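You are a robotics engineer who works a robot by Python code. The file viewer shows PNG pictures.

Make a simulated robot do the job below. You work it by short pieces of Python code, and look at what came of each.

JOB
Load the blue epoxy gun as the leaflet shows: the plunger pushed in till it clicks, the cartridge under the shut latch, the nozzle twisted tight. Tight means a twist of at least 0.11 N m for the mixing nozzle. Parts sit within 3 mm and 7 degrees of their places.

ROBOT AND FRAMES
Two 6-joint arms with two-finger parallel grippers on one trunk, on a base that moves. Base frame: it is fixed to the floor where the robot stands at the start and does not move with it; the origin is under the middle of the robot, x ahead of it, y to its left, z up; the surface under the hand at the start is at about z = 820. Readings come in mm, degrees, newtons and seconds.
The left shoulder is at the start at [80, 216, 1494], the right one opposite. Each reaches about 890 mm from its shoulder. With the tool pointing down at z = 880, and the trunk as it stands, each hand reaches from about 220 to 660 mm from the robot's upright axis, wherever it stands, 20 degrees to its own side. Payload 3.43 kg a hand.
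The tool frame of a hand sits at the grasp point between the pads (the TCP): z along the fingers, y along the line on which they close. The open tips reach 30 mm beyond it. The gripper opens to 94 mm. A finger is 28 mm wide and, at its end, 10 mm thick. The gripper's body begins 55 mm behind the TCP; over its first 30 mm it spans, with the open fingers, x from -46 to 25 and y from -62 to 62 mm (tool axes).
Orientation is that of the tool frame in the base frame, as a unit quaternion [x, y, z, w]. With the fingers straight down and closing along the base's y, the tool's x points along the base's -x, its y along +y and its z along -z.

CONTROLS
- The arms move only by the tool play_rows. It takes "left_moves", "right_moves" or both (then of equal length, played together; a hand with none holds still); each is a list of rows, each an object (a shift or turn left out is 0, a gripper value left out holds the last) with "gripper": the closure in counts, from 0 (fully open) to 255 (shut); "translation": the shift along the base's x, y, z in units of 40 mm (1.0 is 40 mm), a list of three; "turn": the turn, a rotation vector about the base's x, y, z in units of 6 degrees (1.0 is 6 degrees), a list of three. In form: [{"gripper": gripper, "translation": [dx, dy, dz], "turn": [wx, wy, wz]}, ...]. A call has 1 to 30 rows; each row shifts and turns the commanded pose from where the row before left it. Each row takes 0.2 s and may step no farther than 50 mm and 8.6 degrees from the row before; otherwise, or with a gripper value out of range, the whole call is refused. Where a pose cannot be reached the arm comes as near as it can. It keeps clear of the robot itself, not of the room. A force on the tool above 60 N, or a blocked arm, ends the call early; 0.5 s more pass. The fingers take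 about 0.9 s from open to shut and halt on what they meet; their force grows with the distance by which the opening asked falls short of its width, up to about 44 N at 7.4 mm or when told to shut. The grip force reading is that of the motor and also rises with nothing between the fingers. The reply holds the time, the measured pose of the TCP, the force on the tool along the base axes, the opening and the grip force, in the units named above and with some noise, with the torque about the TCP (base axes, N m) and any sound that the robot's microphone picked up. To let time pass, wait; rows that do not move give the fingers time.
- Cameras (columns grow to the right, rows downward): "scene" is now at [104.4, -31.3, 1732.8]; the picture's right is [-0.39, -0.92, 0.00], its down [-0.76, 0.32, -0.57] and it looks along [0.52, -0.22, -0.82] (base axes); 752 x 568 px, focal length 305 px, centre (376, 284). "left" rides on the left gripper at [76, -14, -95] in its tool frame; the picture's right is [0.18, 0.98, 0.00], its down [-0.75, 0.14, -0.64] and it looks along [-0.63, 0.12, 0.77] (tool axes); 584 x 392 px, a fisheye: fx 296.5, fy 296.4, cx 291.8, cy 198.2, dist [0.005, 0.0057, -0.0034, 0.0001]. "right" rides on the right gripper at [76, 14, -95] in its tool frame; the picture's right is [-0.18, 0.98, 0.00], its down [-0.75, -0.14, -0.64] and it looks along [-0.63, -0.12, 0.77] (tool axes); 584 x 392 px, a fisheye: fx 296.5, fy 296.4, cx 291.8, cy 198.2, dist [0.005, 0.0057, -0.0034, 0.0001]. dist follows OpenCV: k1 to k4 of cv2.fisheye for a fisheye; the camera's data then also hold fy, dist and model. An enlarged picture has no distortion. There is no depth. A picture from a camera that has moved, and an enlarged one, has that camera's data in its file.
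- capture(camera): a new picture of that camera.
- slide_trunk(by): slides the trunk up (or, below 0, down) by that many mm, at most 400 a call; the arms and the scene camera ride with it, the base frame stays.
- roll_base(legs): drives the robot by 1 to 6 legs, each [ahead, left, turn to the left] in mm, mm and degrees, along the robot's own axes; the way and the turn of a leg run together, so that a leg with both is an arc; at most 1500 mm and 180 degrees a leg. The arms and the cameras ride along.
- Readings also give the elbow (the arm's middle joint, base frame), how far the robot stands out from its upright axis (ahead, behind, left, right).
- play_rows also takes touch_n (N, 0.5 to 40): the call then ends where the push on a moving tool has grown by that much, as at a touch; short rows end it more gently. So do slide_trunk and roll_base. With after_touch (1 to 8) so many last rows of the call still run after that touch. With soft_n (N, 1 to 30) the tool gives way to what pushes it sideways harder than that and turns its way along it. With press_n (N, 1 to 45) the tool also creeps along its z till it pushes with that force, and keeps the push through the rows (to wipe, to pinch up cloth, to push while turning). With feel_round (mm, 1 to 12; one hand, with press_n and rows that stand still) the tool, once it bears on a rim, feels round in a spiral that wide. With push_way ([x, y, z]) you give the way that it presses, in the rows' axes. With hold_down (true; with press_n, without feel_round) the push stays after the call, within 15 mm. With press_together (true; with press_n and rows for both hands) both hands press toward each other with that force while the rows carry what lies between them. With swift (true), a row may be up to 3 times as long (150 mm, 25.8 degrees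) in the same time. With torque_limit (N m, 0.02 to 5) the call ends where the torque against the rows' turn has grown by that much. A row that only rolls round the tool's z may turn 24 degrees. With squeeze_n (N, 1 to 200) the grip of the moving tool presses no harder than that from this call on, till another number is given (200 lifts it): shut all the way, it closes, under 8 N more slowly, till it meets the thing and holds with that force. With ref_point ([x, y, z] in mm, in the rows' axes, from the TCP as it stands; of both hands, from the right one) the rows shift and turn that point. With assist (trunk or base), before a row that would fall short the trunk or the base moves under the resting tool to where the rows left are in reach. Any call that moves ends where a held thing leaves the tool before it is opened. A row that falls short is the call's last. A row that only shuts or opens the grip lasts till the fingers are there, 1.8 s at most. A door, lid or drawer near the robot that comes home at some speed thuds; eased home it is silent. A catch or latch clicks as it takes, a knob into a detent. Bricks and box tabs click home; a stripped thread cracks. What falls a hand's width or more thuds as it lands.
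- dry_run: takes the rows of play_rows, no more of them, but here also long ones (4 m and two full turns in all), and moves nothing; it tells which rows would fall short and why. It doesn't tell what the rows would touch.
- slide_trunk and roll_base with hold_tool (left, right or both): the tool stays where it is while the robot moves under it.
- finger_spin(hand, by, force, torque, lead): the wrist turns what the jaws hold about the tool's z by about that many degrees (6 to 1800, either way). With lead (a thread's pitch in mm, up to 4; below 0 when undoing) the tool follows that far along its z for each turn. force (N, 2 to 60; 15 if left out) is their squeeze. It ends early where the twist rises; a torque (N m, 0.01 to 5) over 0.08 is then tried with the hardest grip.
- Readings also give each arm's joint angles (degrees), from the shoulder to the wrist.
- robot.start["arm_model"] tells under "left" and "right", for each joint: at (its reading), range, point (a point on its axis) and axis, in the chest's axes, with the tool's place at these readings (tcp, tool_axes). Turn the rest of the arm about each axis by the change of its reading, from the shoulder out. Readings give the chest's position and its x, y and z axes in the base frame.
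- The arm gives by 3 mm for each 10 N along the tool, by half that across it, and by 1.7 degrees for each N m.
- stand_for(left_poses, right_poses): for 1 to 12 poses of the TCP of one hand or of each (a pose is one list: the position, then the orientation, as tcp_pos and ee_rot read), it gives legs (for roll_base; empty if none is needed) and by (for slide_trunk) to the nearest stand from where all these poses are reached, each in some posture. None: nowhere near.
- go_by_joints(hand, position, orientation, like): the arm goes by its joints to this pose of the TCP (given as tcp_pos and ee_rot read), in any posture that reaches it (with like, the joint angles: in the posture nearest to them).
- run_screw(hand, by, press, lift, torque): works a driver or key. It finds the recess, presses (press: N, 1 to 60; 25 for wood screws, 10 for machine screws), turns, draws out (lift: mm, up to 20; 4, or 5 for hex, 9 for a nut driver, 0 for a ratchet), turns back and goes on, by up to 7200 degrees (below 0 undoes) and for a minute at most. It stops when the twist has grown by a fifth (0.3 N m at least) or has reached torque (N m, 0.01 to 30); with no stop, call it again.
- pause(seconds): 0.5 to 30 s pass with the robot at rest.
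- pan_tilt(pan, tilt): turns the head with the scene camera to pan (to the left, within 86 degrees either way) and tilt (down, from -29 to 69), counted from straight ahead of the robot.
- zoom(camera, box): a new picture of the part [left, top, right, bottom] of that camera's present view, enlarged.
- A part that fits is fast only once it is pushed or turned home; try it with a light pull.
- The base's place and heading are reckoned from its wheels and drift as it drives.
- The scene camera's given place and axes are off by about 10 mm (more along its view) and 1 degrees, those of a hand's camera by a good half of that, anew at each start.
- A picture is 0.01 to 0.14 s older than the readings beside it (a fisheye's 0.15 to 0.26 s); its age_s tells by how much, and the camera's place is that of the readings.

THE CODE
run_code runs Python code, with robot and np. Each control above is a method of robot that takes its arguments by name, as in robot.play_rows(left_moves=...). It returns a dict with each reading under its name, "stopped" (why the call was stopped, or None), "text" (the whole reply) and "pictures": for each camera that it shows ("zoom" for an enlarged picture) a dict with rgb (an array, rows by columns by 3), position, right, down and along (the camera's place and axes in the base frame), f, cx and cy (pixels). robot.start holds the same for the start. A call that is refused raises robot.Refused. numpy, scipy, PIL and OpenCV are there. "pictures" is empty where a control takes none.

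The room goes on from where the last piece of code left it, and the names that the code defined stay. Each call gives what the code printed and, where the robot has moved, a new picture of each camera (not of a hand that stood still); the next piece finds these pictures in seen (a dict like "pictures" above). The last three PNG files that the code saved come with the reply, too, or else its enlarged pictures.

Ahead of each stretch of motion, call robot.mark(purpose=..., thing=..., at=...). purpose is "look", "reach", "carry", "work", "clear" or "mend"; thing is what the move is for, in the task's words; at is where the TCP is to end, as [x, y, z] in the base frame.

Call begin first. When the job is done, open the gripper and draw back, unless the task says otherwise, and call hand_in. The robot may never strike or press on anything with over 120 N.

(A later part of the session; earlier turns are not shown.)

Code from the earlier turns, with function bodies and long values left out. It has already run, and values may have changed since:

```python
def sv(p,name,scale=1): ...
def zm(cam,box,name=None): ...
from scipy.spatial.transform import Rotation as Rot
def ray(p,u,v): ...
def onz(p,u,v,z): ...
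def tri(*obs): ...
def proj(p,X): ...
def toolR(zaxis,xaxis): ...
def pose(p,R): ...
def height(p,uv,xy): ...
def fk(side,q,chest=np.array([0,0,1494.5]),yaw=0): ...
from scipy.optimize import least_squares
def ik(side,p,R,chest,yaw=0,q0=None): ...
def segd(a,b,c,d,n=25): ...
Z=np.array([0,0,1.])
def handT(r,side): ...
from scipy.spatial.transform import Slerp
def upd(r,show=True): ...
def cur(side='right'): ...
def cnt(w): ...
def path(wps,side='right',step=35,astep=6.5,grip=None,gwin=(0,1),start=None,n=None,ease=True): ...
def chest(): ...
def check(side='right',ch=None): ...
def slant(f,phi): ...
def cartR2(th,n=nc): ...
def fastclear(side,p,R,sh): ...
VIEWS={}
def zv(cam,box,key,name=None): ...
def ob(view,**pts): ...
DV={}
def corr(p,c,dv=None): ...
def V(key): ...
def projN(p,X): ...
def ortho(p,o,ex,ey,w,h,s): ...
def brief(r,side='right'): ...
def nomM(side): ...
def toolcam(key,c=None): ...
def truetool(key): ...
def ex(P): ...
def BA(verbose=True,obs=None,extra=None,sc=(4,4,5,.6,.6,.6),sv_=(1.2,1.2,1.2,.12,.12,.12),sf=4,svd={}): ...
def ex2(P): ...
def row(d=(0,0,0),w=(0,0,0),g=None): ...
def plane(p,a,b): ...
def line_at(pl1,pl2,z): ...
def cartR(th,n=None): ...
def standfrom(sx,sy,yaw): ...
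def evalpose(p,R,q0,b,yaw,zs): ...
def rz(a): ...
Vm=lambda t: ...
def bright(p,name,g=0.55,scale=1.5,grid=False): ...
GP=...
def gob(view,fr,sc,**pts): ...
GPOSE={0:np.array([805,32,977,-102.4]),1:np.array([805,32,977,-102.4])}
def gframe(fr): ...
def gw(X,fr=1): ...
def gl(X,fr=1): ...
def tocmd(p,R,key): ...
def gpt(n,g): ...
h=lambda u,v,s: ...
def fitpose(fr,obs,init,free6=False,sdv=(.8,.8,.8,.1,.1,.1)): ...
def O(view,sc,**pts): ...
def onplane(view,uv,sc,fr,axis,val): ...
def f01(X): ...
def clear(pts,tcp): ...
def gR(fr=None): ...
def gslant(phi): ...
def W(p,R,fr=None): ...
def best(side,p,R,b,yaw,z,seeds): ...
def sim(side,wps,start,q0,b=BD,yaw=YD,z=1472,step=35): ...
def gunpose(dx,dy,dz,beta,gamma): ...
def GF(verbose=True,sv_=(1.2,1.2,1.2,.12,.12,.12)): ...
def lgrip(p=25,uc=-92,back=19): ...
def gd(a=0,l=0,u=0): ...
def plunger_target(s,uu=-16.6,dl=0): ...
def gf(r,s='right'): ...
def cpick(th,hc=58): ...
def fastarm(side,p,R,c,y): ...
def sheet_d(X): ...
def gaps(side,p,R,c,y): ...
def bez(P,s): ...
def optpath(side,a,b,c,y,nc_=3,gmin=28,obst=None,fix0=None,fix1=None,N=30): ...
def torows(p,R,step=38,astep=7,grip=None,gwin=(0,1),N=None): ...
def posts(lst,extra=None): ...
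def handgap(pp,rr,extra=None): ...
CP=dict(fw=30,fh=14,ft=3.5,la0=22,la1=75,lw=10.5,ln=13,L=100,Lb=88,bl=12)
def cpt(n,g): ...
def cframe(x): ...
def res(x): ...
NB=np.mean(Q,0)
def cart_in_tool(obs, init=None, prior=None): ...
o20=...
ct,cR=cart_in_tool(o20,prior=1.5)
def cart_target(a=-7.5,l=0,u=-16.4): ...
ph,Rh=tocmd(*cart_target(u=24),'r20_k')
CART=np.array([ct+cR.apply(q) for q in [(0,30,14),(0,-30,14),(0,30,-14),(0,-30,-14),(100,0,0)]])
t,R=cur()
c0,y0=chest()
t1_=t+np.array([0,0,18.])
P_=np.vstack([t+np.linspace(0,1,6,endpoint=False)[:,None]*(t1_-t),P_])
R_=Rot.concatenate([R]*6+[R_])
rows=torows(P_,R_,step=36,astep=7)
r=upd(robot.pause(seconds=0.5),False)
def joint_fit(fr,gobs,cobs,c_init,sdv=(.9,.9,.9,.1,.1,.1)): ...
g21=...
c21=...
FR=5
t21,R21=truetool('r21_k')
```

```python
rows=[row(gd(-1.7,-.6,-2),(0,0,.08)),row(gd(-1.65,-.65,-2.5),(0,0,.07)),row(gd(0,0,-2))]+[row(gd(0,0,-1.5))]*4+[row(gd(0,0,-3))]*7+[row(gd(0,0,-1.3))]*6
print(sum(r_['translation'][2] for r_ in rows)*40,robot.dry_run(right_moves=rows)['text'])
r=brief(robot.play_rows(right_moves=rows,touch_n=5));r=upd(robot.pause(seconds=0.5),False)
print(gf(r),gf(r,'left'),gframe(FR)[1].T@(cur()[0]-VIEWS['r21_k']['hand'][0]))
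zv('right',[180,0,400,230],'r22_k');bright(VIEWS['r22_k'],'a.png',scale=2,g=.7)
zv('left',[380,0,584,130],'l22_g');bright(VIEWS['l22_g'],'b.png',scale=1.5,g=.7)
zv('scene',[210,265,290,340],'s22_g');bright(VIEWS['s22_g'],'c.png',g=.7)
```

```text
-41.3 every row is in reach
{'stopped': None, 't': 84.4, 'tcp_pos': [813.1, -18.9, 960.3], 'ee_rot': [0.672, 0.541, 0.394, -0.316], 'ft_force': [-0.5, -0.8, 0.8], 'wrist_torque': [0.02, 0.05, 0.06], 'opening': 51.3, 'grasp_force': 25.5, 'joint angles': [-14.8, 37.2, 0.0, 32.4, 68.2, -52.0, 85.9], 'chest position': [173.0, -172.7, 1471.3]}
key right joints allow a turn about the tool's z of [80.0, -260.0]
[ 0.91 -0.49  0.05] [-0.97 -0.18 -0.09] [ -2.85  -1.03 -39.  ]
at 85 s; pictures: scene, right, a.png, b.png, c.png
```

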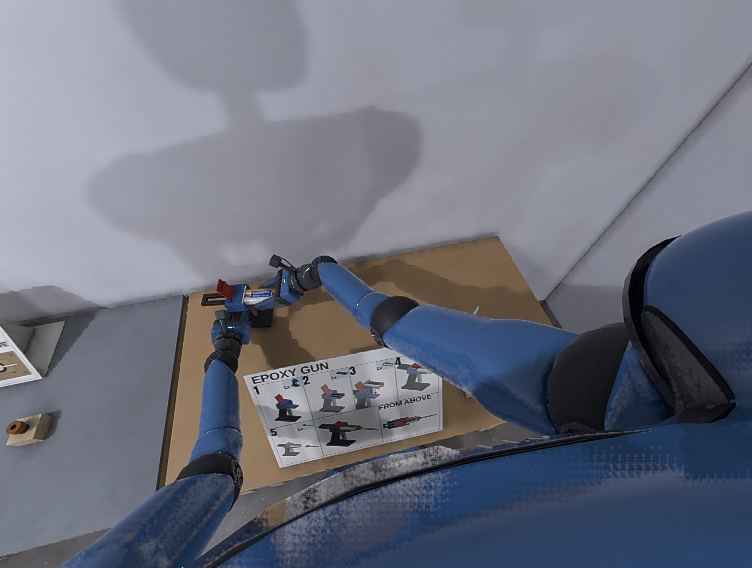

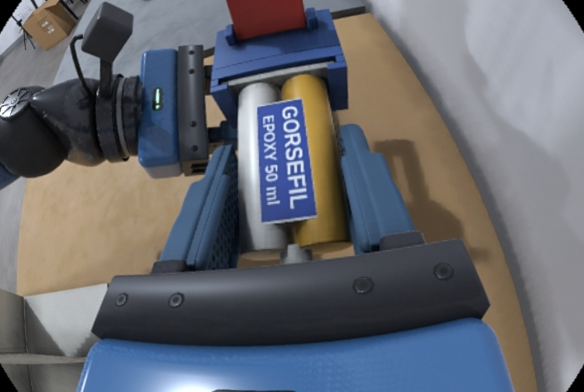

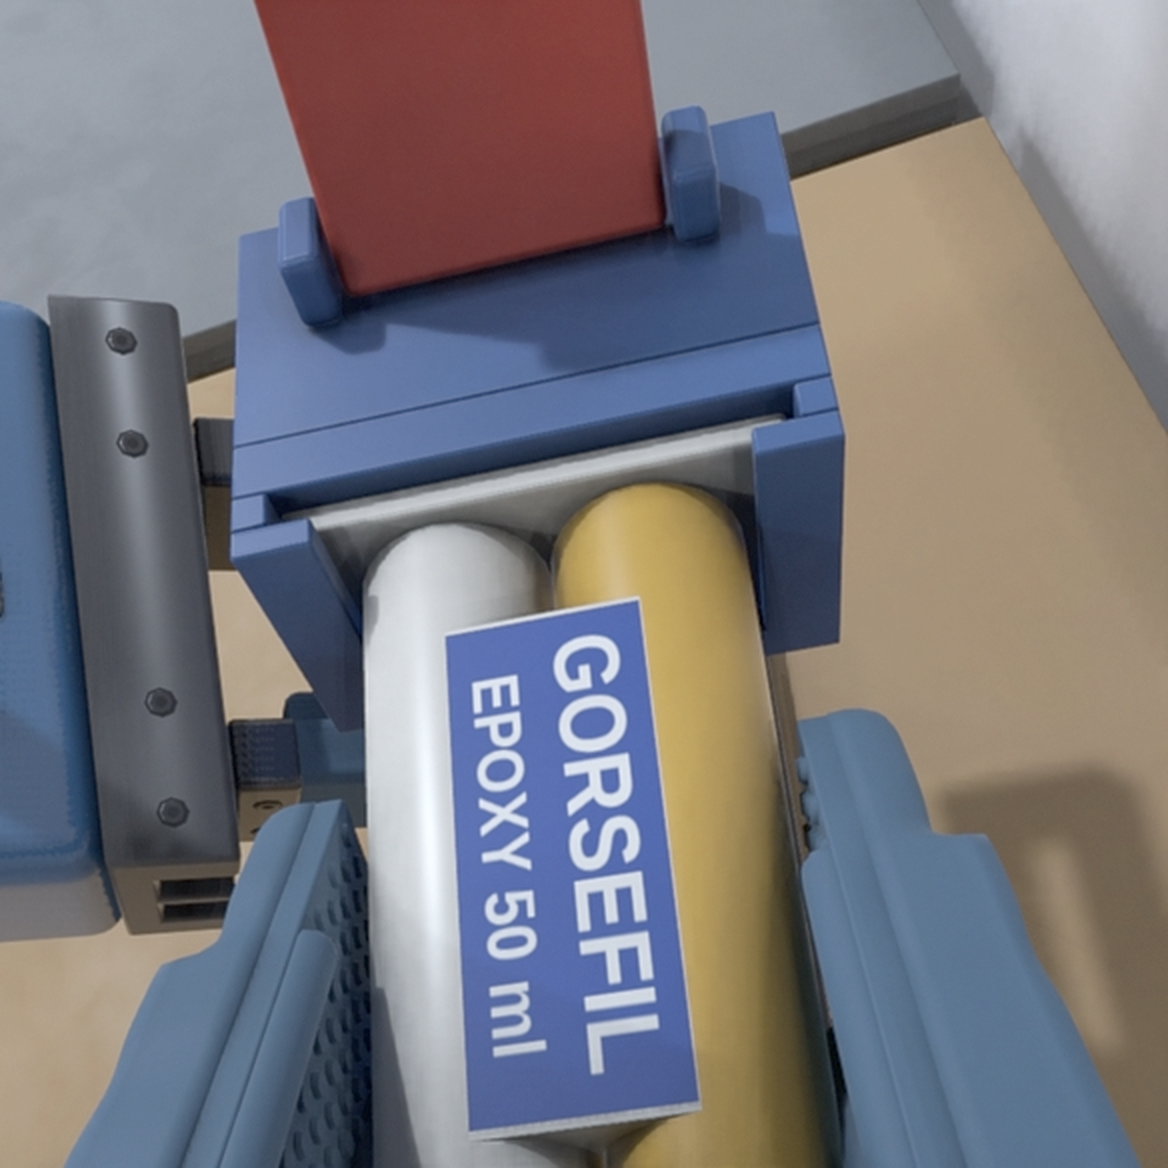

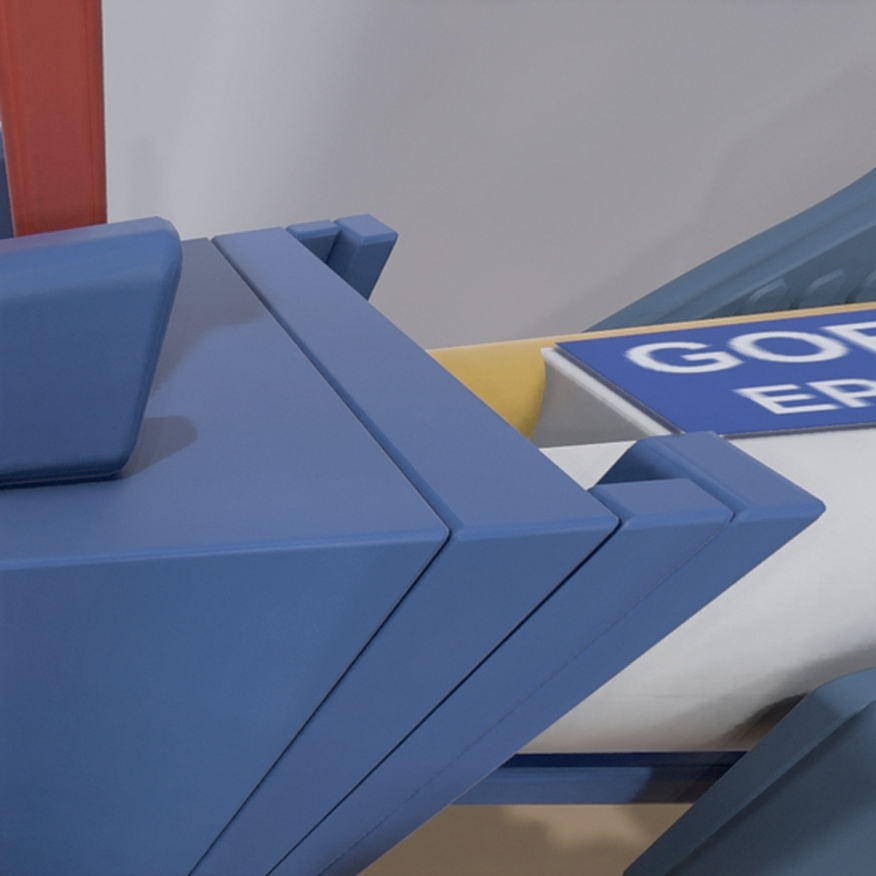

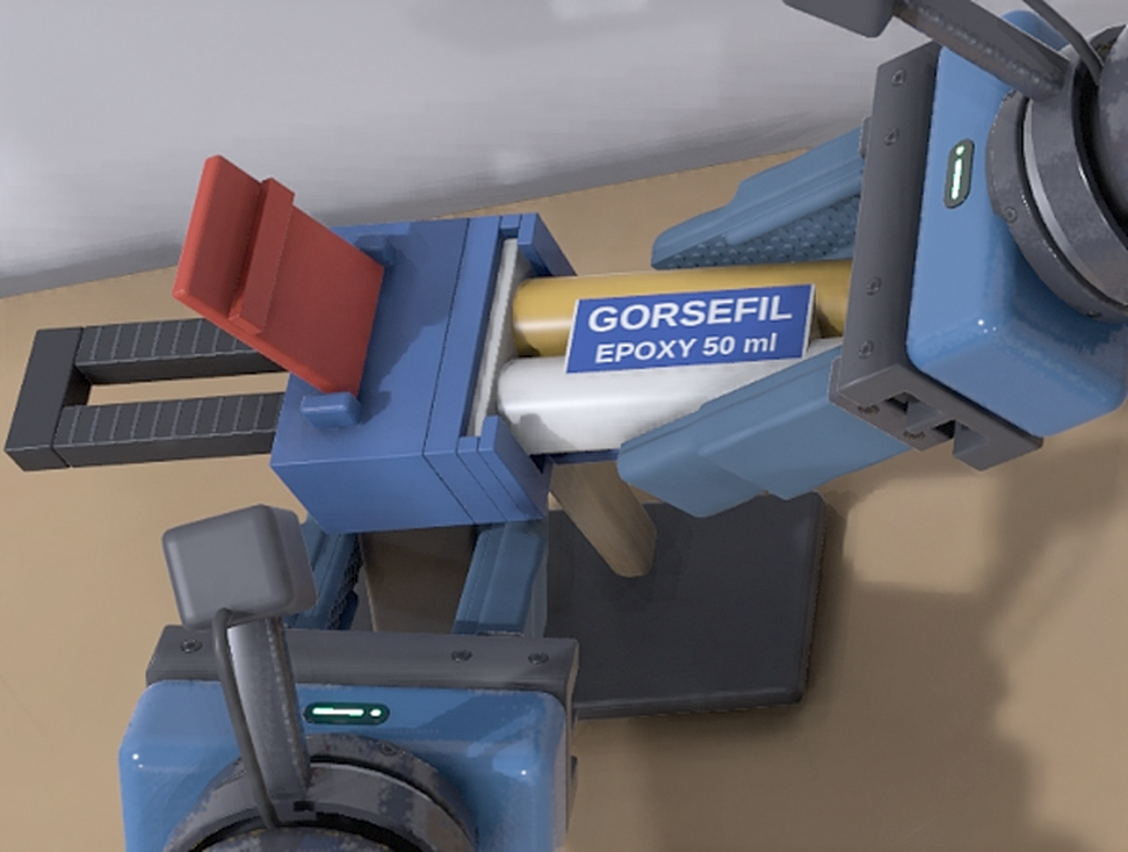

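```python
g22=O('r22_k',2,t4n=(239,236),t4f=(774,112),t3n=(233,447),t3f=(821,323),t2n=(232,500),t2f=(832,376),t1n=(231,535),t1f=(839,409),t0n=(231,560),t0f=(845,434),l0n=(310,543),l0f=(756,455),b0f=(839,641),b0n=(341,731))+O('l22_g',1.5,t3n=(449,533),t2n=(618,522),t1n=(733,515),t0n=(826,508),l0n=(712,431),t3f=(211,238),t2f=(285,227),t0f=(369,214),l0f=(398,233))+O('s22_g',1.5,t4n=(271,466),t3n=(424,456),t0n=(494,451),b4n=(329,533),b0n=(547,520),t0f=(537,214),t3f=(469,219))
c22=O('r22_k',2,fbnw=(283,515),fbny=(783,413),l0w=(445,634),l0y=(639,600),l1w=(470,1133),l1y=(700,1102))+O('l22_g',1.5,l0y=(555,343))+O('s22_g',1.5,l0w=(566,373),l0y=(579,299),l1w=(806,358),l1y=(813,285))
cp_,cr_=joint_fit(6,g22,c22,[-7.5,0,-17]);FR=6
for nm,a_,b_ in (('tip',(300,72),(175,293)),('rib top',(332,207),(240,327)),('rib low',(351,273),(261,333))):
    X,e=tri((V('r21_k'),*h(*a_,2)),(V('s21_g'),*h(*b_,1.5)));print(nm,gl(X,5),e)
print('latch side l11',[onplane('l11_g',q,2,3,1,-19.4) for q in [(313,0),(357,0),(361,198),(407,198)]])
print('latch l0',[onplane('l0_g',q,2,0,1,-19.4) for q in [(836,920),(820,924),(760,822),(777,868),(790,858),(775,822),(742,697),(720,695)]])
print('latch root',onplane('r22_k',(345,295),2,6,1,-19.4))
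```

```text
gun [ 825.97   37.09  970.69 -102.23] cart pos [ -8.43  -0.37 -17.05] rot [-0.14  0.17 -0.04] cost 35.1 max 3.8
tip [-55.38 -19.16  53.04] [0.6, 0.6]
rib top [-46.53 -20.25  40.98] [0.9, 0.9]
rib low [-43.43 -19.57  35.36] [0.1, 0.1]
latch side l11 [array([-47.59, -19.4 ,  27.3 ]), array([-42.9 , -19.4 ,  26.98]), array([-41.3 , -19.4 ,   8.65]), array([-35.86, -19.4 ,   8.33])]
latch l0 [array([-55.89, -19.4 ,  53.06]), array([-52.97, -19.4 ,  54.87]), array([-42.97, -19.4 ,  35.93]), array([-45.76, -19.4 ,  45.27]), array([-48.18, -19.4 ,  42.21]), array([-45.71, -19.4 ,  34.93]), array([-40.21, -19.4 ,   6.42]), array([-36.  , -19.4 ,   7.64])]
latch root [-33.56 -19.4    3.23]
at 85 s; pictures: none, as the robot has not moved
```

```python
HG=np.array([-38,0,4.2]);phi,gam=40,35
Rl_g=rz(-gam)*gslant(phi)
Cc=max([np.array([-14,11,30.]),np.array([-14,-11,30.])],key=lambda X:Rl_g.apply(X)[0]);print(Cc,Rl_g.apply(Cc))
edge=-Rl_g.apply([0,0,1]);e2=np.array([edge[0],0,edge[2]]);e2/=np.linalg.norm(e2);ea=np.degrees(np.arctan2(e2[2],e2[0]));print(ea)
def cornerpos(psi):
    a=np.radians(psi);d=np.array([np.cos(a),0,np.sin(a)]);n=np.array([-np.sin(a),0,np.cos(a)])
    X=HG+52*d+2*n-10*e2 if psi>ea else HG+42*d+2*n
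    return X+np.array([0,7,0])
def tcp_for(X): return tocmd(gw(X-Rl_g.apply(Cc),FR),gR()*Rl_g,'r22_k')
t,R=cur();Rl_=tcp_for(cornerpos(109))[1];sl=Slerp([0,1],Rot.concatenate([R,Rl_]))
wps=[(t+gd(12,0,30),R),(t+gd(-8,0,78),sl(.45)),(tcp_for(np.array([-42,7,70.]))[0],sl(.9)),(tcp_for(np.array([-69,7,63.]))[0],Rl_),(tcp_for(cornerpos(109)+[-6,0,1])[0],Rl_)]
rowsA=path(wps,step=20,astep=6,grip=(64,0),gwin=(.3,.8));check();pp,rr=path.last
for p_,R_ in zip(pp,rr): print([gl(p_+R_.apply(X),FR).round(0).tolist() for X in [(-14,0,30),(14,0,30),(-46,-62,-55),(-46,62,-55)]])
arc=[tcp_for(cornerpos(psi))[0] for psi in list(np.arange(109,11,-5.5))+[9]]
rowsB=[row(b_-a_) for a_,b_ in zip([wps[-1][0]]+arc[:-1],arc)]
print(len(rowsA),len(rowsB));print(robot.dry_run(right_moves=rowsA+rowsB[:30-len(rowsA)])['text'])
```

```text
[-14.  11.  30.] [ -0.7   13.92 -31.98]
55.4973064480102
0 [813. -19. 960.] e0 clr81 [-14.  37.   0.  33.  68. -52.  86.] elb [ 507. -293. 1205.]
1 [812. -23. 967.] e0 clr74 [-14.  35.   0.  38.  66. -54.  89.] elb [ 499. -297. 1197.]
2 [811. -29. 981.] e0 clr66 [-13.  33.   0.  45.  63. -56.  94.] elb [ 488. -304. 1186.]
3 [811. -30. 998.] e0 clr58 [-14.  30.   0.  53.  58. -57. 103.] elb [ 474. -307. 1176.]
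4 [ 812.  -25. 1015.] e0 clr54 [-16.  28.   0.  62.  49. -57. 116.] elb [ 462. -304. 1168.]
5 [ 814.  -17. 1030.] e0 clr56 [-18.  27.   0.  67.  41. -57. 128.] elb [ 456. -298. 1166.]
6 [ 815.   -8. 1041.] e0 clr61 [-20.  28.   0.  70.  33. -57. 138.] elb [ 455. -290. 1168.]
7 [ 818.    6. 1051.] e0 clr69 [-23.  29.   0.  70.  27. -57. 145.] elb [ 458. -279. 1173.]
8 [ 820.   24. 1060.] e0 clr79 [-25.  31.   0.  69.  22. -57. 152.] elb [ 463. -265. 1181.]
9 [ 823.   45. 1067.] e0 clr91 [-28.  34.   0.  66.  16. -57. 159.] elb [ 469. -249. 1193.]
10 [ 826.   66. 1072.] e0 clr104 [-30.  38.   0.  61.  11. -57. 166.] elb [ 476. -231. 1207.]
11 [ 829.   85. 1073.] e0 clr118 [-33.  41.   0.  55.   6. -55. 171.] elb [ 484. -212. 1225.]
12 [ 834.  106. 1067.] e9 clr137 [-34.  47.   0.  45.   6. -51. 172.] elb [ 498. -195. 1250.]
13 [ 834.  106. 1057.] e10 clr136 [-34.  48.   0.  42.   6. -49. 172.] elb [ 500. -193. 1254.]
14 [ 834.  106. 1048.] e10 clr135 [-34.  48.   0.  39.   6. -47. 172.] elb [ 501. -192. 1256.]
[[38.0, -1.0, -37.0], [24.0, -1.0, -13.0], [128.0, -63.0, -24.0], [128.0, 61.0, -23.0]]
[[42.0, -1.0, -31.0], [28.0, -1.0, -6.0], [132.0, -63.0, -17.0], [132.0, 61.0, -17.0]]
[[48.0, -1.0, -17.0], [35.0, -1.0, 7.0], [138.0, -63.0, -3.0], [138.0, 61.0, -3.0]]
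[[50.0, 0.0, -0.0], [36.0, 1.0, 24.0], [137.0, -65.0, 16.0], [142.0, 58.0, 15.0]]
[[47.0, 1.0, 16.0], [31.0, 4.0, 39.0], [127.0, -71.0, 37.0], [142.0, 52.0, 35.0]]
[[40.0, 2.0, 31.0], [24.0, 6.0, 53.0], [112.0, -76.0, 57.0], [139.0, 45.0, 54.0]]
[[32.0, 3.0, 41.0], [15.0, 8.0, 63.0], [97.0, -81.0, 71.0], [133.0, 38.0, 68.0]]
[[19.0, 2.0, 50.0], [2.0, 9.0, 71.0], [78.0, -84.0, 83.0], [121.0, 32.0, 80.0]]
[[2.0, 1.0, 59.0], [-15.0, 9.0, 79.0], [56.0, -88.0, 94.0], [104.0, 26.0, 91.0]]
[[-17.0, -0.0, 65.0], [-35.0, 9.0, 85.0], [30.0, -92.0, 104.0], [85.0, 19.0, 101.0]]
[[-37.0, -2.0, 70.0], [-55.0, 8.0, 89.0], [4.0, -95.0, 110.0], [65.0, 13.0, 108.0]]
[[-56.0, -2.0, 70.0], [-73.0, 9.0, 89.0], [-20.0, -97.0, 113.0], [45.0, 8.0, 112.0]]
[[-76.0, -2.0, 65.0], [-93.0, 10.0, 83.0], [-45.0, -98.0, 109.0], [25.0, 4.0, 109.0]]
[[-76.0, -2.0, 54.0], [-94.0, 10.0, 72.0], [-47.0, -98.0, 98.0], [24.0, 3.0, 98.0]]
[[-76.0, -2.0, 46.0], [-94.0, 10.0, 64.0], [-47.0, -98.0, 90.0], [24.0, 3.0, 90.0]]
14 19
right hand would fall short: row 12 (row 12: joint 6 at its end (1 is at the shoulder); short by 11.0 mm and 2.0 degrees; another posture of the arm reaches the last pose; with assist the robot looks for a place from which the rows are in reach)
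at 85 s; pictures: scene
```

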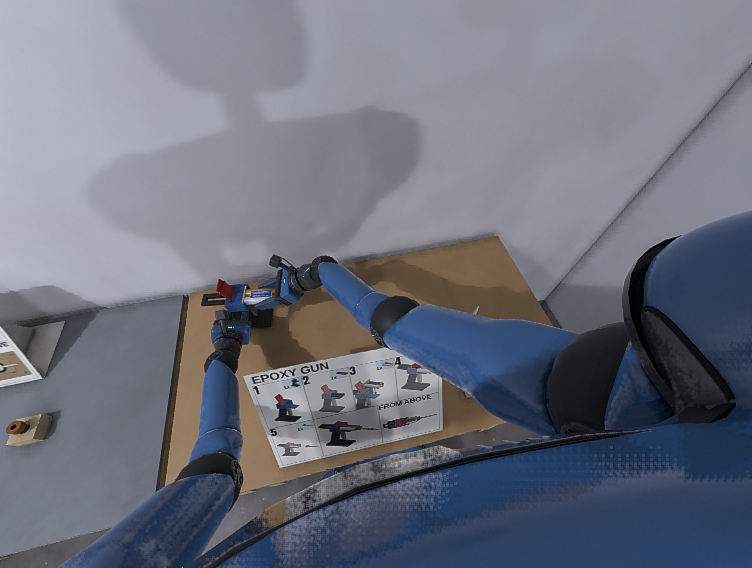

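```python
phi,gam=38,23
Rl_g=rz(-gam)*gslant(phi)
Cc=max([np.array([-14,11,30.]),np.array([-14,-11,30.])],key=lambda X:Rl_g.apply(X)[0])
edge=-Rl_g.apply([0,0,1]);e2=np.array([edge[0],0,edge[2]]);e2/=np.linalg.norm(e2);ea=np.degrees(np.arctan2(e2[2],e2[0]));print(ea)
Rl_=tcp_for(cornerpos(109))[1];Rm=(gR()*gslant(42)*(gR()*gslant(60)).inv())*R;sl=Slerp([0,.5,1],Rot.concatenate([R,Rm,Rl_]))
wps=[(t+gd(2,0,28),sl(.08)),(t+gd(-14,0,76),sl(.42)),(tcp_for(np.array([-40,7,68.]))[0],sl(.8)),(tcp_for(np.array([-66,7,62.]))[0],Rl_),(tcp_for(cornerpos(109)+[-5,0,1])[0],Rl_)]
rowsA=path(wps,step=17,astep=5,grip=(64,0),gwin=(.3,.8));check();pp,rr=path.last
for p_,R_ in zip(pp,rr): print([gl(p_+R_.apply(X),FR).round(0).tolist() for X in [(-14,11,30),(-14,-11,30),(14,0,30),(-46,-62,-55)]])
arc=[tcp_for(cornerpos(psi))[0] for psi in list(np.arange(109,11,-5.5))+[9]]
rowsB=[row(b_-a_) for a_,b_ in zip([wps[-1][0]]+arc[:-1],arc)]
print(len(rowsA),len(rowsB));print(robot.dry_run(right_moves=rowsA+rowsB[:30-len(rowsA)])['text'])
path([(a_,Rl_) for a_ in arc[::3]+arc[-1:]],start=(wps[-1][0],Rl_),step=15);print(gaps('right',*path.last,*chest()))
```

```text
54.277172232413434
0 [813. -19. 960.] e0 clr81 [-14.  37.   0.  33.  68. -52.  86.] elb [ 507. -293. 1205.]
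1 [813. -20. 966.] e0 clr77 [-14.  36.   0.  37.  65. -53.  90.] elb [ 501. -295. 1199.]
2 [813. -21. 978.] e0 clr72 [-15.  34.   0.  43.  61. -55.  96.] elb [ 493. -297. 1192.]
3 [813. -20. 995.] e0 clr72 [-15.  33.   0.  50.  55. -58. 103.] elb [ 487. -298. 1187.]
4 [ 814.  -17. 1012.] e0 clr78 [-16.  33.   0.  55.  48. -62. 111.] elb [ 486. -293. 1187.]
5 [ 815.  -10. 1028.] e0 clr89 [-17.  34.   0.  57.  42. -65. 117.] elb [ 490. -286. 1193.]
6 [ 817.   -3. 1039.] e0 clr97 [-19.  36.   0.  58.  37. -67. 121.] elb [ 493. -278. 1198.]
7 [ 818.    9. 1048.] e0 clr101 [-20.  36.   0.  59.  34. -67. 126.] elb [ 493. -271. 1201.]
8 [ 820.   24. 1057.] e0 clr108 [-22.  38.   0.  59.  31. -66. 131.] elb [ 495. -261. 1207.]
9 [ 823.   41. 1064.] e0 clr116 [-24.  39.   0.  57.  28. -65. 136.] elb [ 498. -249. 1215.]
10 [ 825.   58. 1069.] e0 clr126 [-26.  42.   0.  55.  25. -63. 141.] elb [ 502. -236. 1225.]
11 [ 828.   74. 1071.] e0 clr136 [-28.  44.   0.  51.  22. -61. 145.] elb [ 506. -224. 1237.]
12 [ 831.   90. 1070.] e0 clr144 [-30.  46.   0.  47.  18. -58. 151.] elb [ 508. -210. 1249.]
13 [ 834.  101. 1066.] e0 clr150 [-32.  49.   0.  42.  13. -54. 158.] elb [ 510. -197. 1261.]
14 [ 834.  103. 1056.] e0 clr150 [-32.  50.   0.  38.  13. -52. 158.] elb [ 512. -195. 1265.]
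15 [ 834.  103. 1049.] e0 clr150 [-32.  50.   0.  36.  14. -50. 158.] elb [ 513. -193. 1268.]
[[38.0, 10.0, -37.0], [38.0, -12.0, -37.0], [24.0, -1.0, -13.0], [128.0, -63.0, -24.0]]
[[39.0, 10.0, -32.0], [39.0, -12.0, -32.0], [25.0, -1.0, -7.0], [129.0, -63.0, -17.0]]
[[41.0, 10.0, -20.0], [41.0, -12.0, -20.0], [26.0, -1.0, 4.0], [130.0, -63.0, -3.0]]
[[42.0, 10.0, -4.0], [42.0, -12.0, -4.0], [26.0, -1.0, 19.0], [130.0, -63.0, 16.0]]
[[40.0, 11.0, 12.0], [40.0, -11.0, 12.0], [23.0, -0.0, 34.0], [127.0, -63.0, 38.0]]
[[36.0, 11.0, 27.0], [35.0, -11.0, 27.0], [17.0, -0.0, 48.0], [120.0, -63.0, 59.0]]
[[30.0, 11.0, 37.0], [29.0, -11.0, 37.0], [10.0, -0.0, 57.0], [111.0, -64.0, 74.0]]
[[19.0, 10.0, 46.0], [18.0, -12.0, 46.0], [-1.0, 0.0, 66.0], [97.0, -67.0, 85.0]]
[[5.0, 9.0, 55.0], [3.0, -13.0, 55.0], [-16.0, 1.0, 74.0], [79.0, -72.0, 95.0]]
[[-11.0, 8.0, 62.0], [-14.0, -14.0, 62.0], [-33.0, 0.0, 80.0], [58.0, -76.0, 103.0]]
[[-27.0, 7.0, 66.0], [-32.0, -14.0, 66.0], [-50.0, 0.0, 85.0], [37.0, -79.0, 110.0]]
[[-42.0, 6.0, 68.0], [-47.0, -15.0, 68.0], [-66.0, 1.0, 86.0], [18.0, -83.0, 113.0]]
[[-57.0, 7.0, 67.0], [-63.0, -14.0, 67.0], [-81.0, 3.0, 85.0], [-4.0, -87.0, 113.0]]
[[-67.0, 7.0, 63.0], [-76.0, -14.0, 63.0], [-92.0, 5.0, 80.0], [-23.0, -90.0, 110.0]]
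[[-69.0, 7.0, 53.0], [-77.0, -13.0, 53.0], [-93.0, 5.0, 70.0], [-26.0, -91.0, 100.0]]
[[-69.0, 7.0, 46.0], [-78.0, -13.0, 46.0], [-94.0, 5.0, 63.0], [-26.0, -91.0, 93.0]]
15 19
every row is in reach
(array([102.04,  96.81,  87.8 ,  77.05,  66.98,  57.56,  49.43,  43.99,  42.77]), array([669.72, 666.69, 658.44, 648.6 , 640.49, 635.22, 633.46, 635.45, 636.21]), array([49.99, 51.11, 54.13, 56.94, 58.69, 59.3 , 58.8 , 57.4 , 56.98]))
at 85 s; pictures: scene
```

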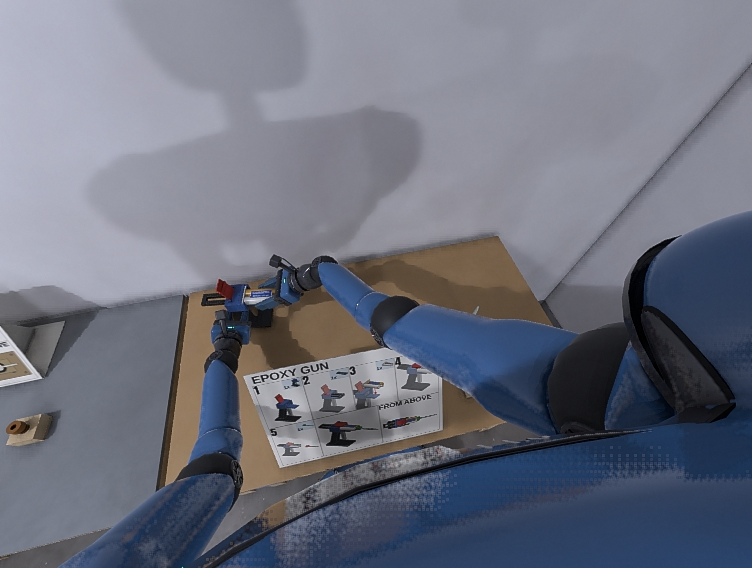

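```python
robot.mark(purpose='reach',thing='latch',at=[float(v) for v in wps[-1][0]])
r=brief(robot.play_rows(right_moves=[row(g=cnt(64))]+rowsA));r=upd(robot.pause(seconds=0.5),False);print(gf(r),wps[-1][0])
zv('scene',[200,255,290,340],'s23_g');bright(VIEWS['s23_g'],'a.png',g=.7)
zv('right',[170,60,420,300],'r23_g');bright(VIEWS['r23_g'],'b.png',scale=1.5,g=.7)
zv('left',[150,0,520,60],'l23_g');bright(VIEWS['l23_g'],'c.png',scale=1.5,g=.7)
```

```text
{'stopped': None, 't': 89.0, 'tcp_pos': [835.4, 103.4, 1049.3], 'ee_rot': [0.838, 0.438, 0.289, -0.15], 'ft_force': [-0.8, 0.1, 0.6], 'wrist_torque': [-0.03, 0.0, -0.01], 'opening': 0.3, 'grasp_force': 22.4, 'joint angles': [-32.1, 51.1, 0.0, 34.5, 13.8, -49.6, 157.2], 'chest position': [173.2, -172.5, 1471.3]}
key right joints allow a turn about the tool's z of [10.0, -330.0]
[0.11 0.11 0.  ] [ 833.95  103.21 1048.7 ]
at 89 s; pictures: scene, right, a.png, b.png, c.png
```

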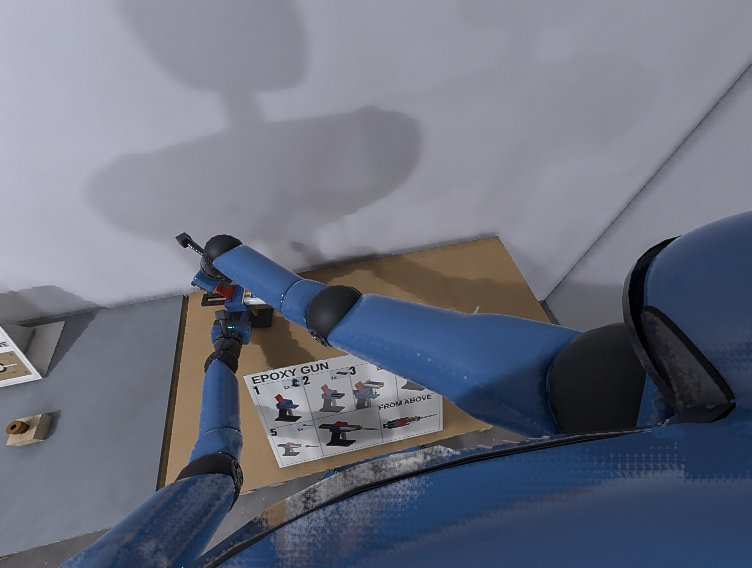

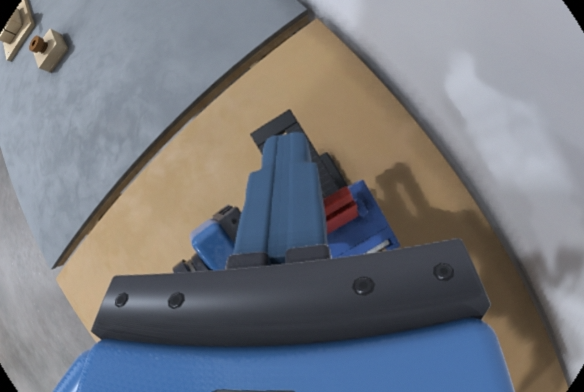

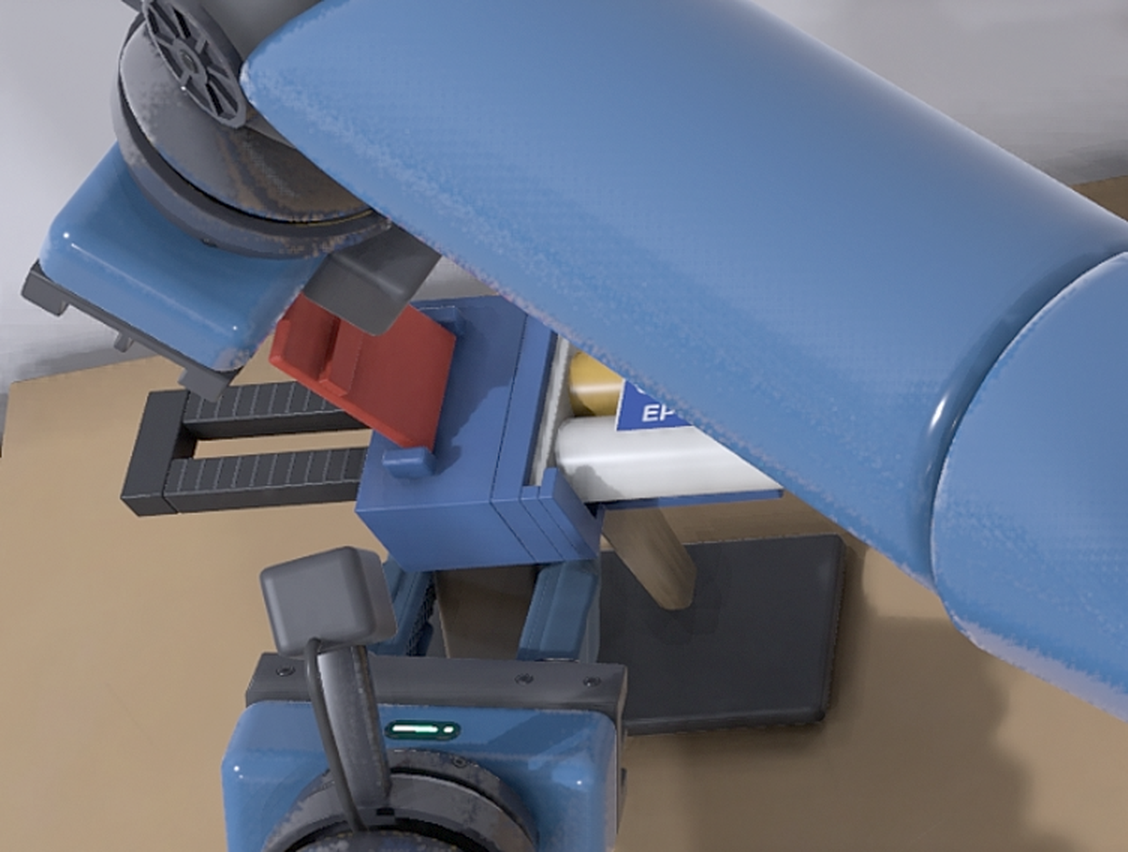

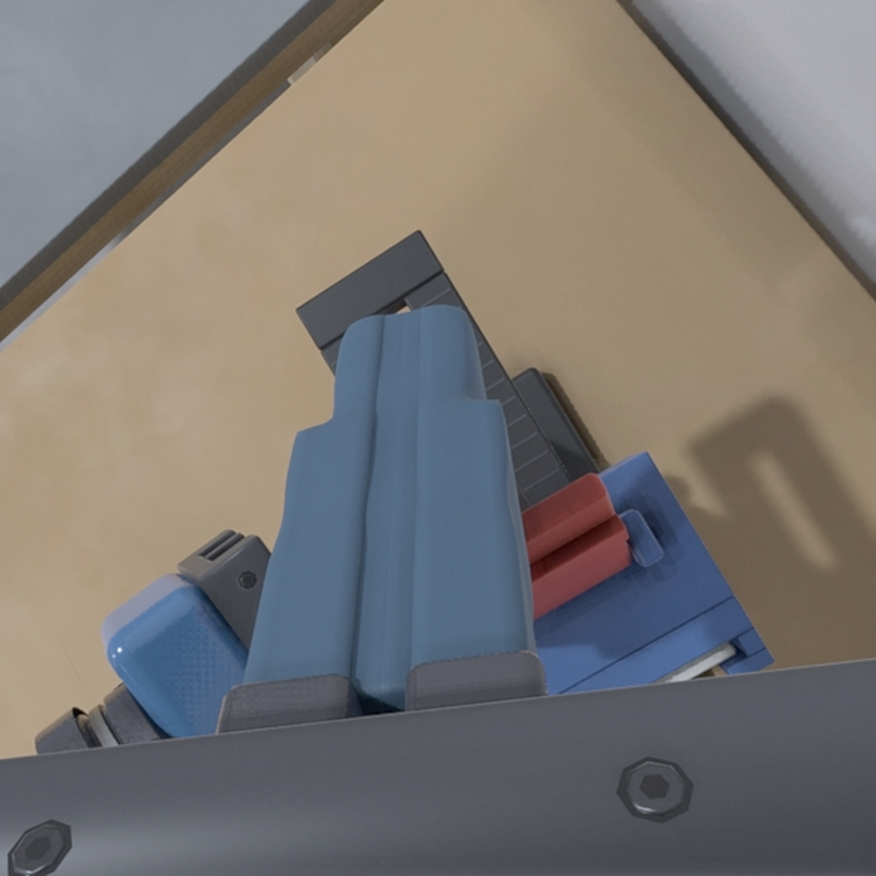

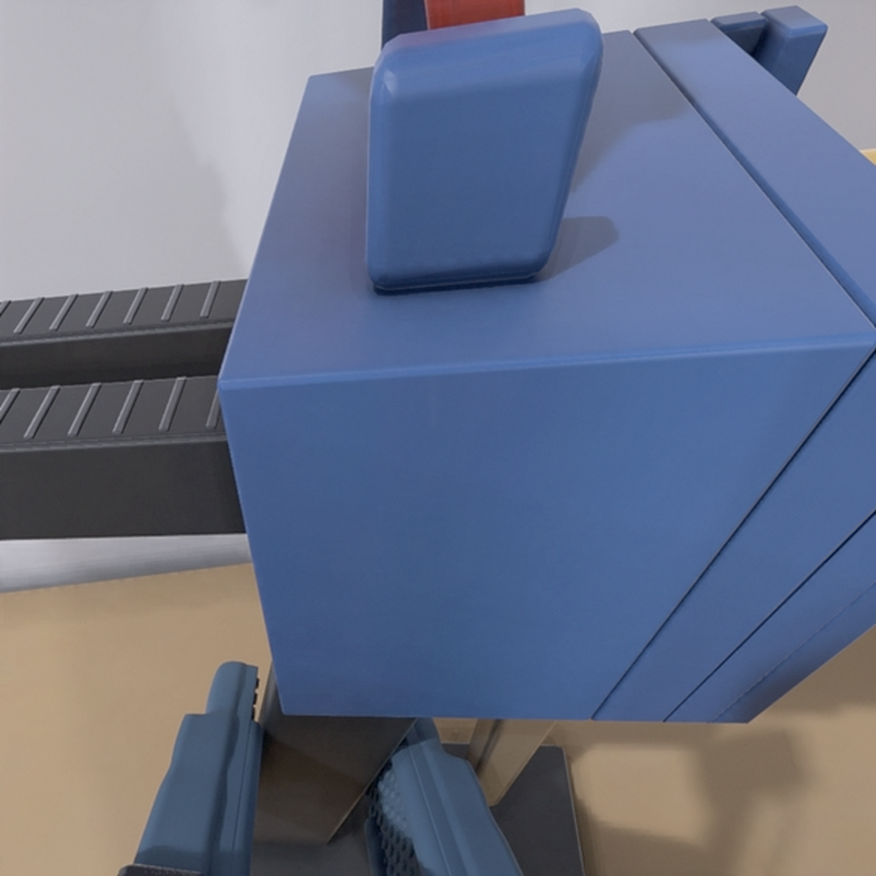

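```python
robot.mark(purpose='work',thing='latch',at=[float(v) for v in arc[-1]-Z*7])
r=brief(robot.play_rows(right_moves=rowsB,touch_n=8));print(gf(r),arc[-1])
if r['stopped'] is None:
    r=brief(robot.play_rows(right_moves=[row(gd(0,0,-1.2))]*8,touch_n=12))
r=brief(robot.pause(seconds=0.5));print(gf(r),gf(r,'left'))
zv('scene',[200,255,290,340],'s24_g');bright(VIEWS['s24_g'],'a.png',g=.7)
zv('left',[380,0,584,130],'l24_g');bright(VIEWS['l24_g'],'c.png',scale=1.5,g=.7)
```

```text
{'stopped': None, 't': 93.8, 'tcp_pos': [819.1, 35.1, 1015.4], 'ee_rot': [0.838, 0.438, 0.289, -0.15], 'ft_force': [-0.6, -0.1, -1.0], 'wrist_torque': [0.01, -0.01, 0.04], 'opening': 0.3, 'grasp_force': 22.6, 'joint angles': [-27.6, 36.8, 0.0, 55.1, 15.8, -56.9, 153.7], 'chest position': [173.2, -172.5, 1471.3]}
>> heard: click
key right joints allow a turn about the tool's z of [10.0, -320.0]
key heard click
[ 0.22 -0.57 -1.  ] [ 818.95   33.99 1015.84]
{'stopped': None, 't': 95.6, 'tcp_pos': [819.5, 33.3, 1010.0], 'ee_rot': [0.838, 0.439, 0.289, -0.151], 'ft_force': [-1.1, -0.3, 5.2], 'wrist_torque': [0.0, 0.04, 0.02], 'opening': 0.3, 'grasp_force': 21.9, 'joint angles': [-27.4, 37.1, 0.0, 53.5, 16.2, -55.6, 153.0], 'chest position': [174.6, -174.1, 1472.9]}
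key right joints allow a turn about the tool's z of [20.0, -320.0]
{'stopped': None, 't': 96.2, 'tcp_pos': [819.6, 33.3, 1010.0], 'ee_rot': [0.838, 0.439, 0.289, -0.151], 'ft_force': [-3.0, -1.7, 4.6], 'wrist_torque': [-0.01, 0.1, 0.02], 'opening': 0.3, 'grasp_force': 22.4, 'joint angles': [-27.4, 37.1, 0.0, 53.5, 16.2, -55.6, 153.0], 'chest position': [174.5, -174.0, 1472.8]}
key left_mean force [1.31, 0.65, 0.25]
key right_mean force [-2.09, -1.1, 4.67]
[ 1.52 -1.81  4.67] [-0.91  1.14  0.25]
at 96 s; pictures: scene, right, a.png, c.png
```

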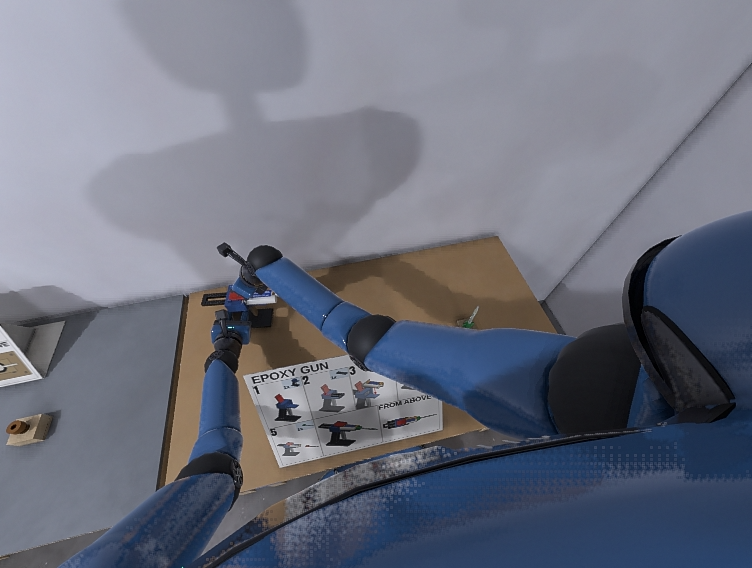

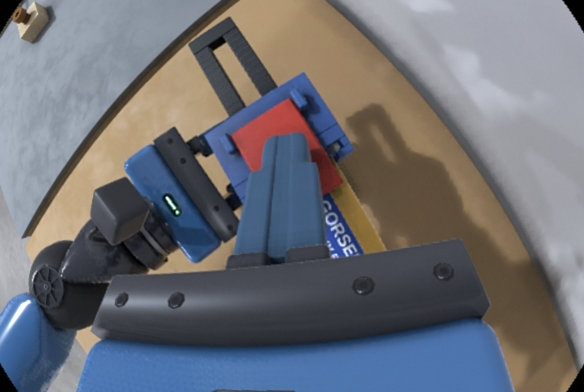

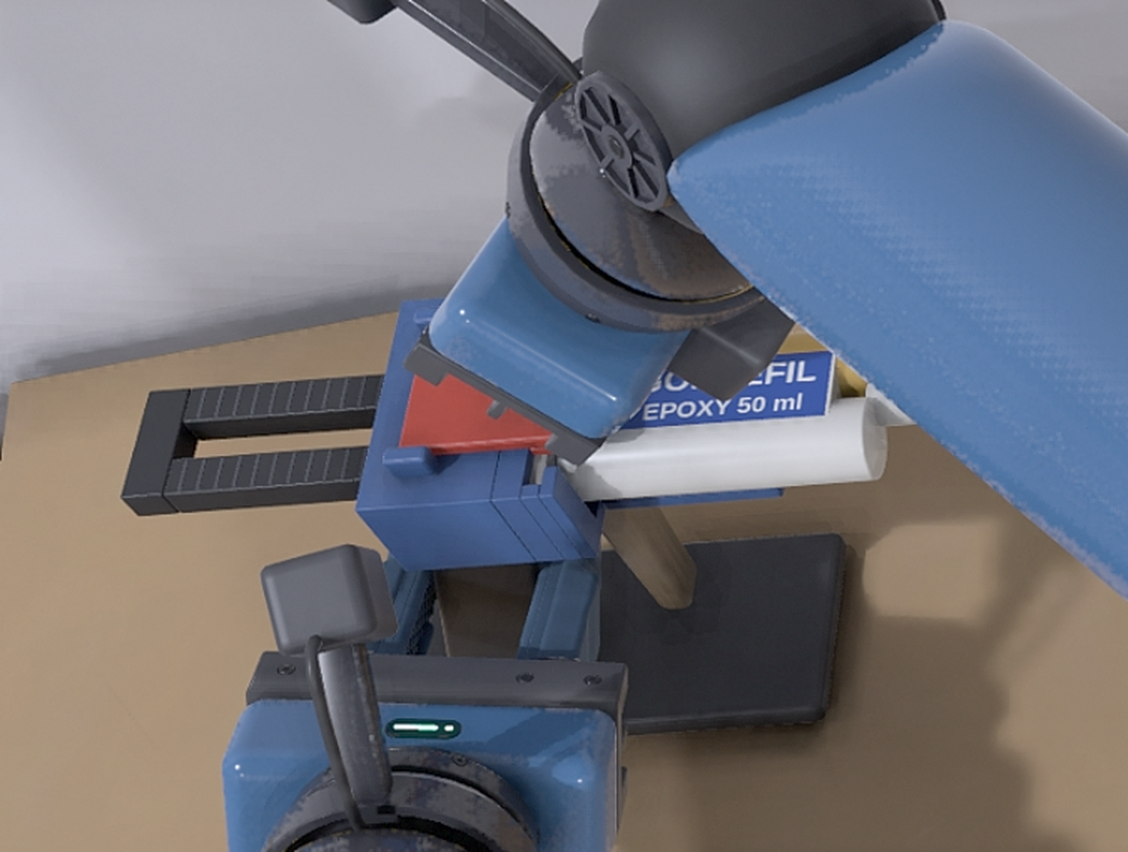

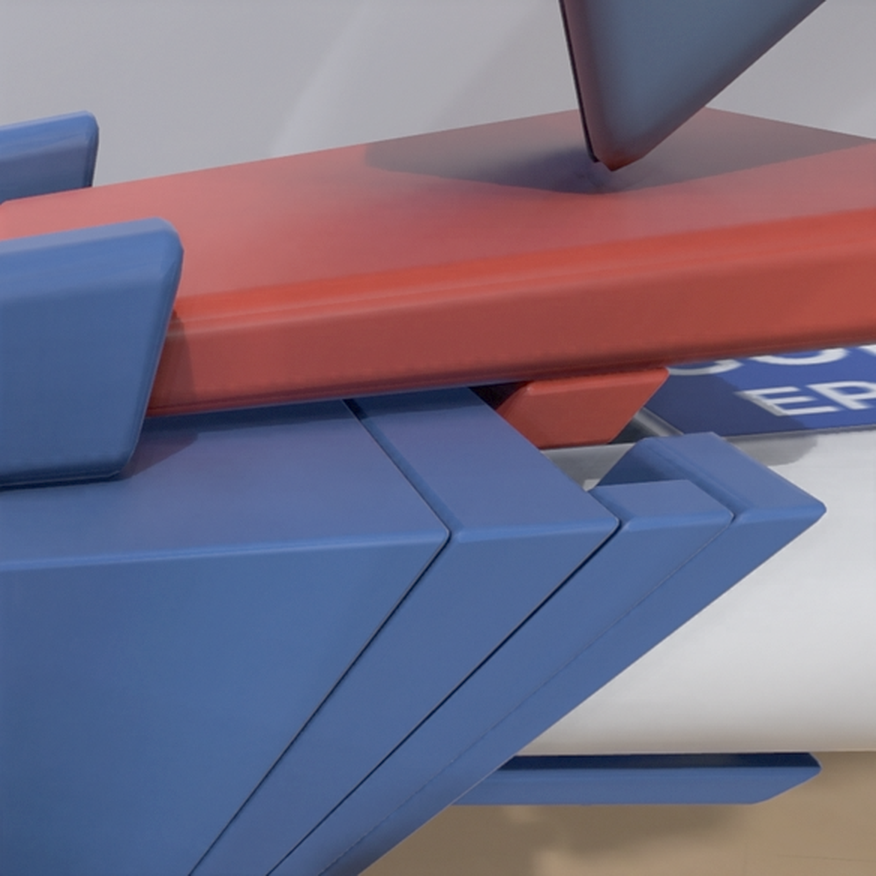

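```python
g24=O('l24_g',1.5,t3n=(449,534),t2n=(618,523),t1n=(733,516),t0n=(826,509),l0n=(712,432))+O('s24_g',1.5,t4n=(356,512),t3n=(492,501),t0n=(552,497),b4n=(407,571),b0n=(599,558),Bff=(842,534),Bfn=(824,713))
fitpose(7,g24,GPOSE[6]);FR=7
for q in [(150,416),(500,384),(874,344),(180,312),(874,215),(540,447),(612,443)]: print(q,onplane('l24_g',q,1.5,7,1,-19.4))
print('label',[onplane('s24_g',q,1.5,7,2,-17.1+12.3) for q in [(825,416),(833,351)]], 'expected a',-8.4+CP['la1'])
print('plunger end',[onplane('s24_g',q,1.5,7,2,-12) for q in [(121,497),(149,391)]])
```

```text
pose [ 826.54   36.37  970.34 -102.93] cost 12.1 {'l24': array([-0.25, -0.2 ,  0.37,  0.04,  0.03,  0.04]), 's24': array([ 0.25,  0.2 ,  0.09,  0.07, -0.06, -0.03])}
[('l24_g', 't3n', 0.5), ('l24_g', 't2n', 0.4), ('l24_g', 't1n', 3.0), ('l24_g', 't0n', 1.5), ('l24_g', 'l0n', 1.6), ('s24_g', 't4n', 1.3), ('s24_g', 't3n', 0.6), ('s24_g', 't0n', 0.9), ('s24_g', 'b4n', 0.7), ('s24_g', 'b0n', 1.4), ('s24_g', 'Bff', 3.0), ('s24_g', 'Bfn', 2.3)]
(150, 416) [-30.73 -19.4    1.27]
(500, 384) [ -9.51 -19.4    1.12]
(874, 344) [  9.25 -19.4    1.21]
(180, 312) [-30.61 -19.4    5.45]
(874, 215) [  2.79 -19.4    5.69]
(540, 447) [ -4.21 -19.4   -1.99]
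(612, 443) [  0.04 -19.4   -2.09]
label [array([ 69.8 , -10.03,  -4.8 ]), array([69.36, 11.77, -4.8 ])] expected a 69.97043805645048
plunger end [array([-126.66,  -18.16,  -12.  ]), array([-127.51,   16.92,  -12.  ])]
at 96 s; pictures: none, as the robot has not moved
```

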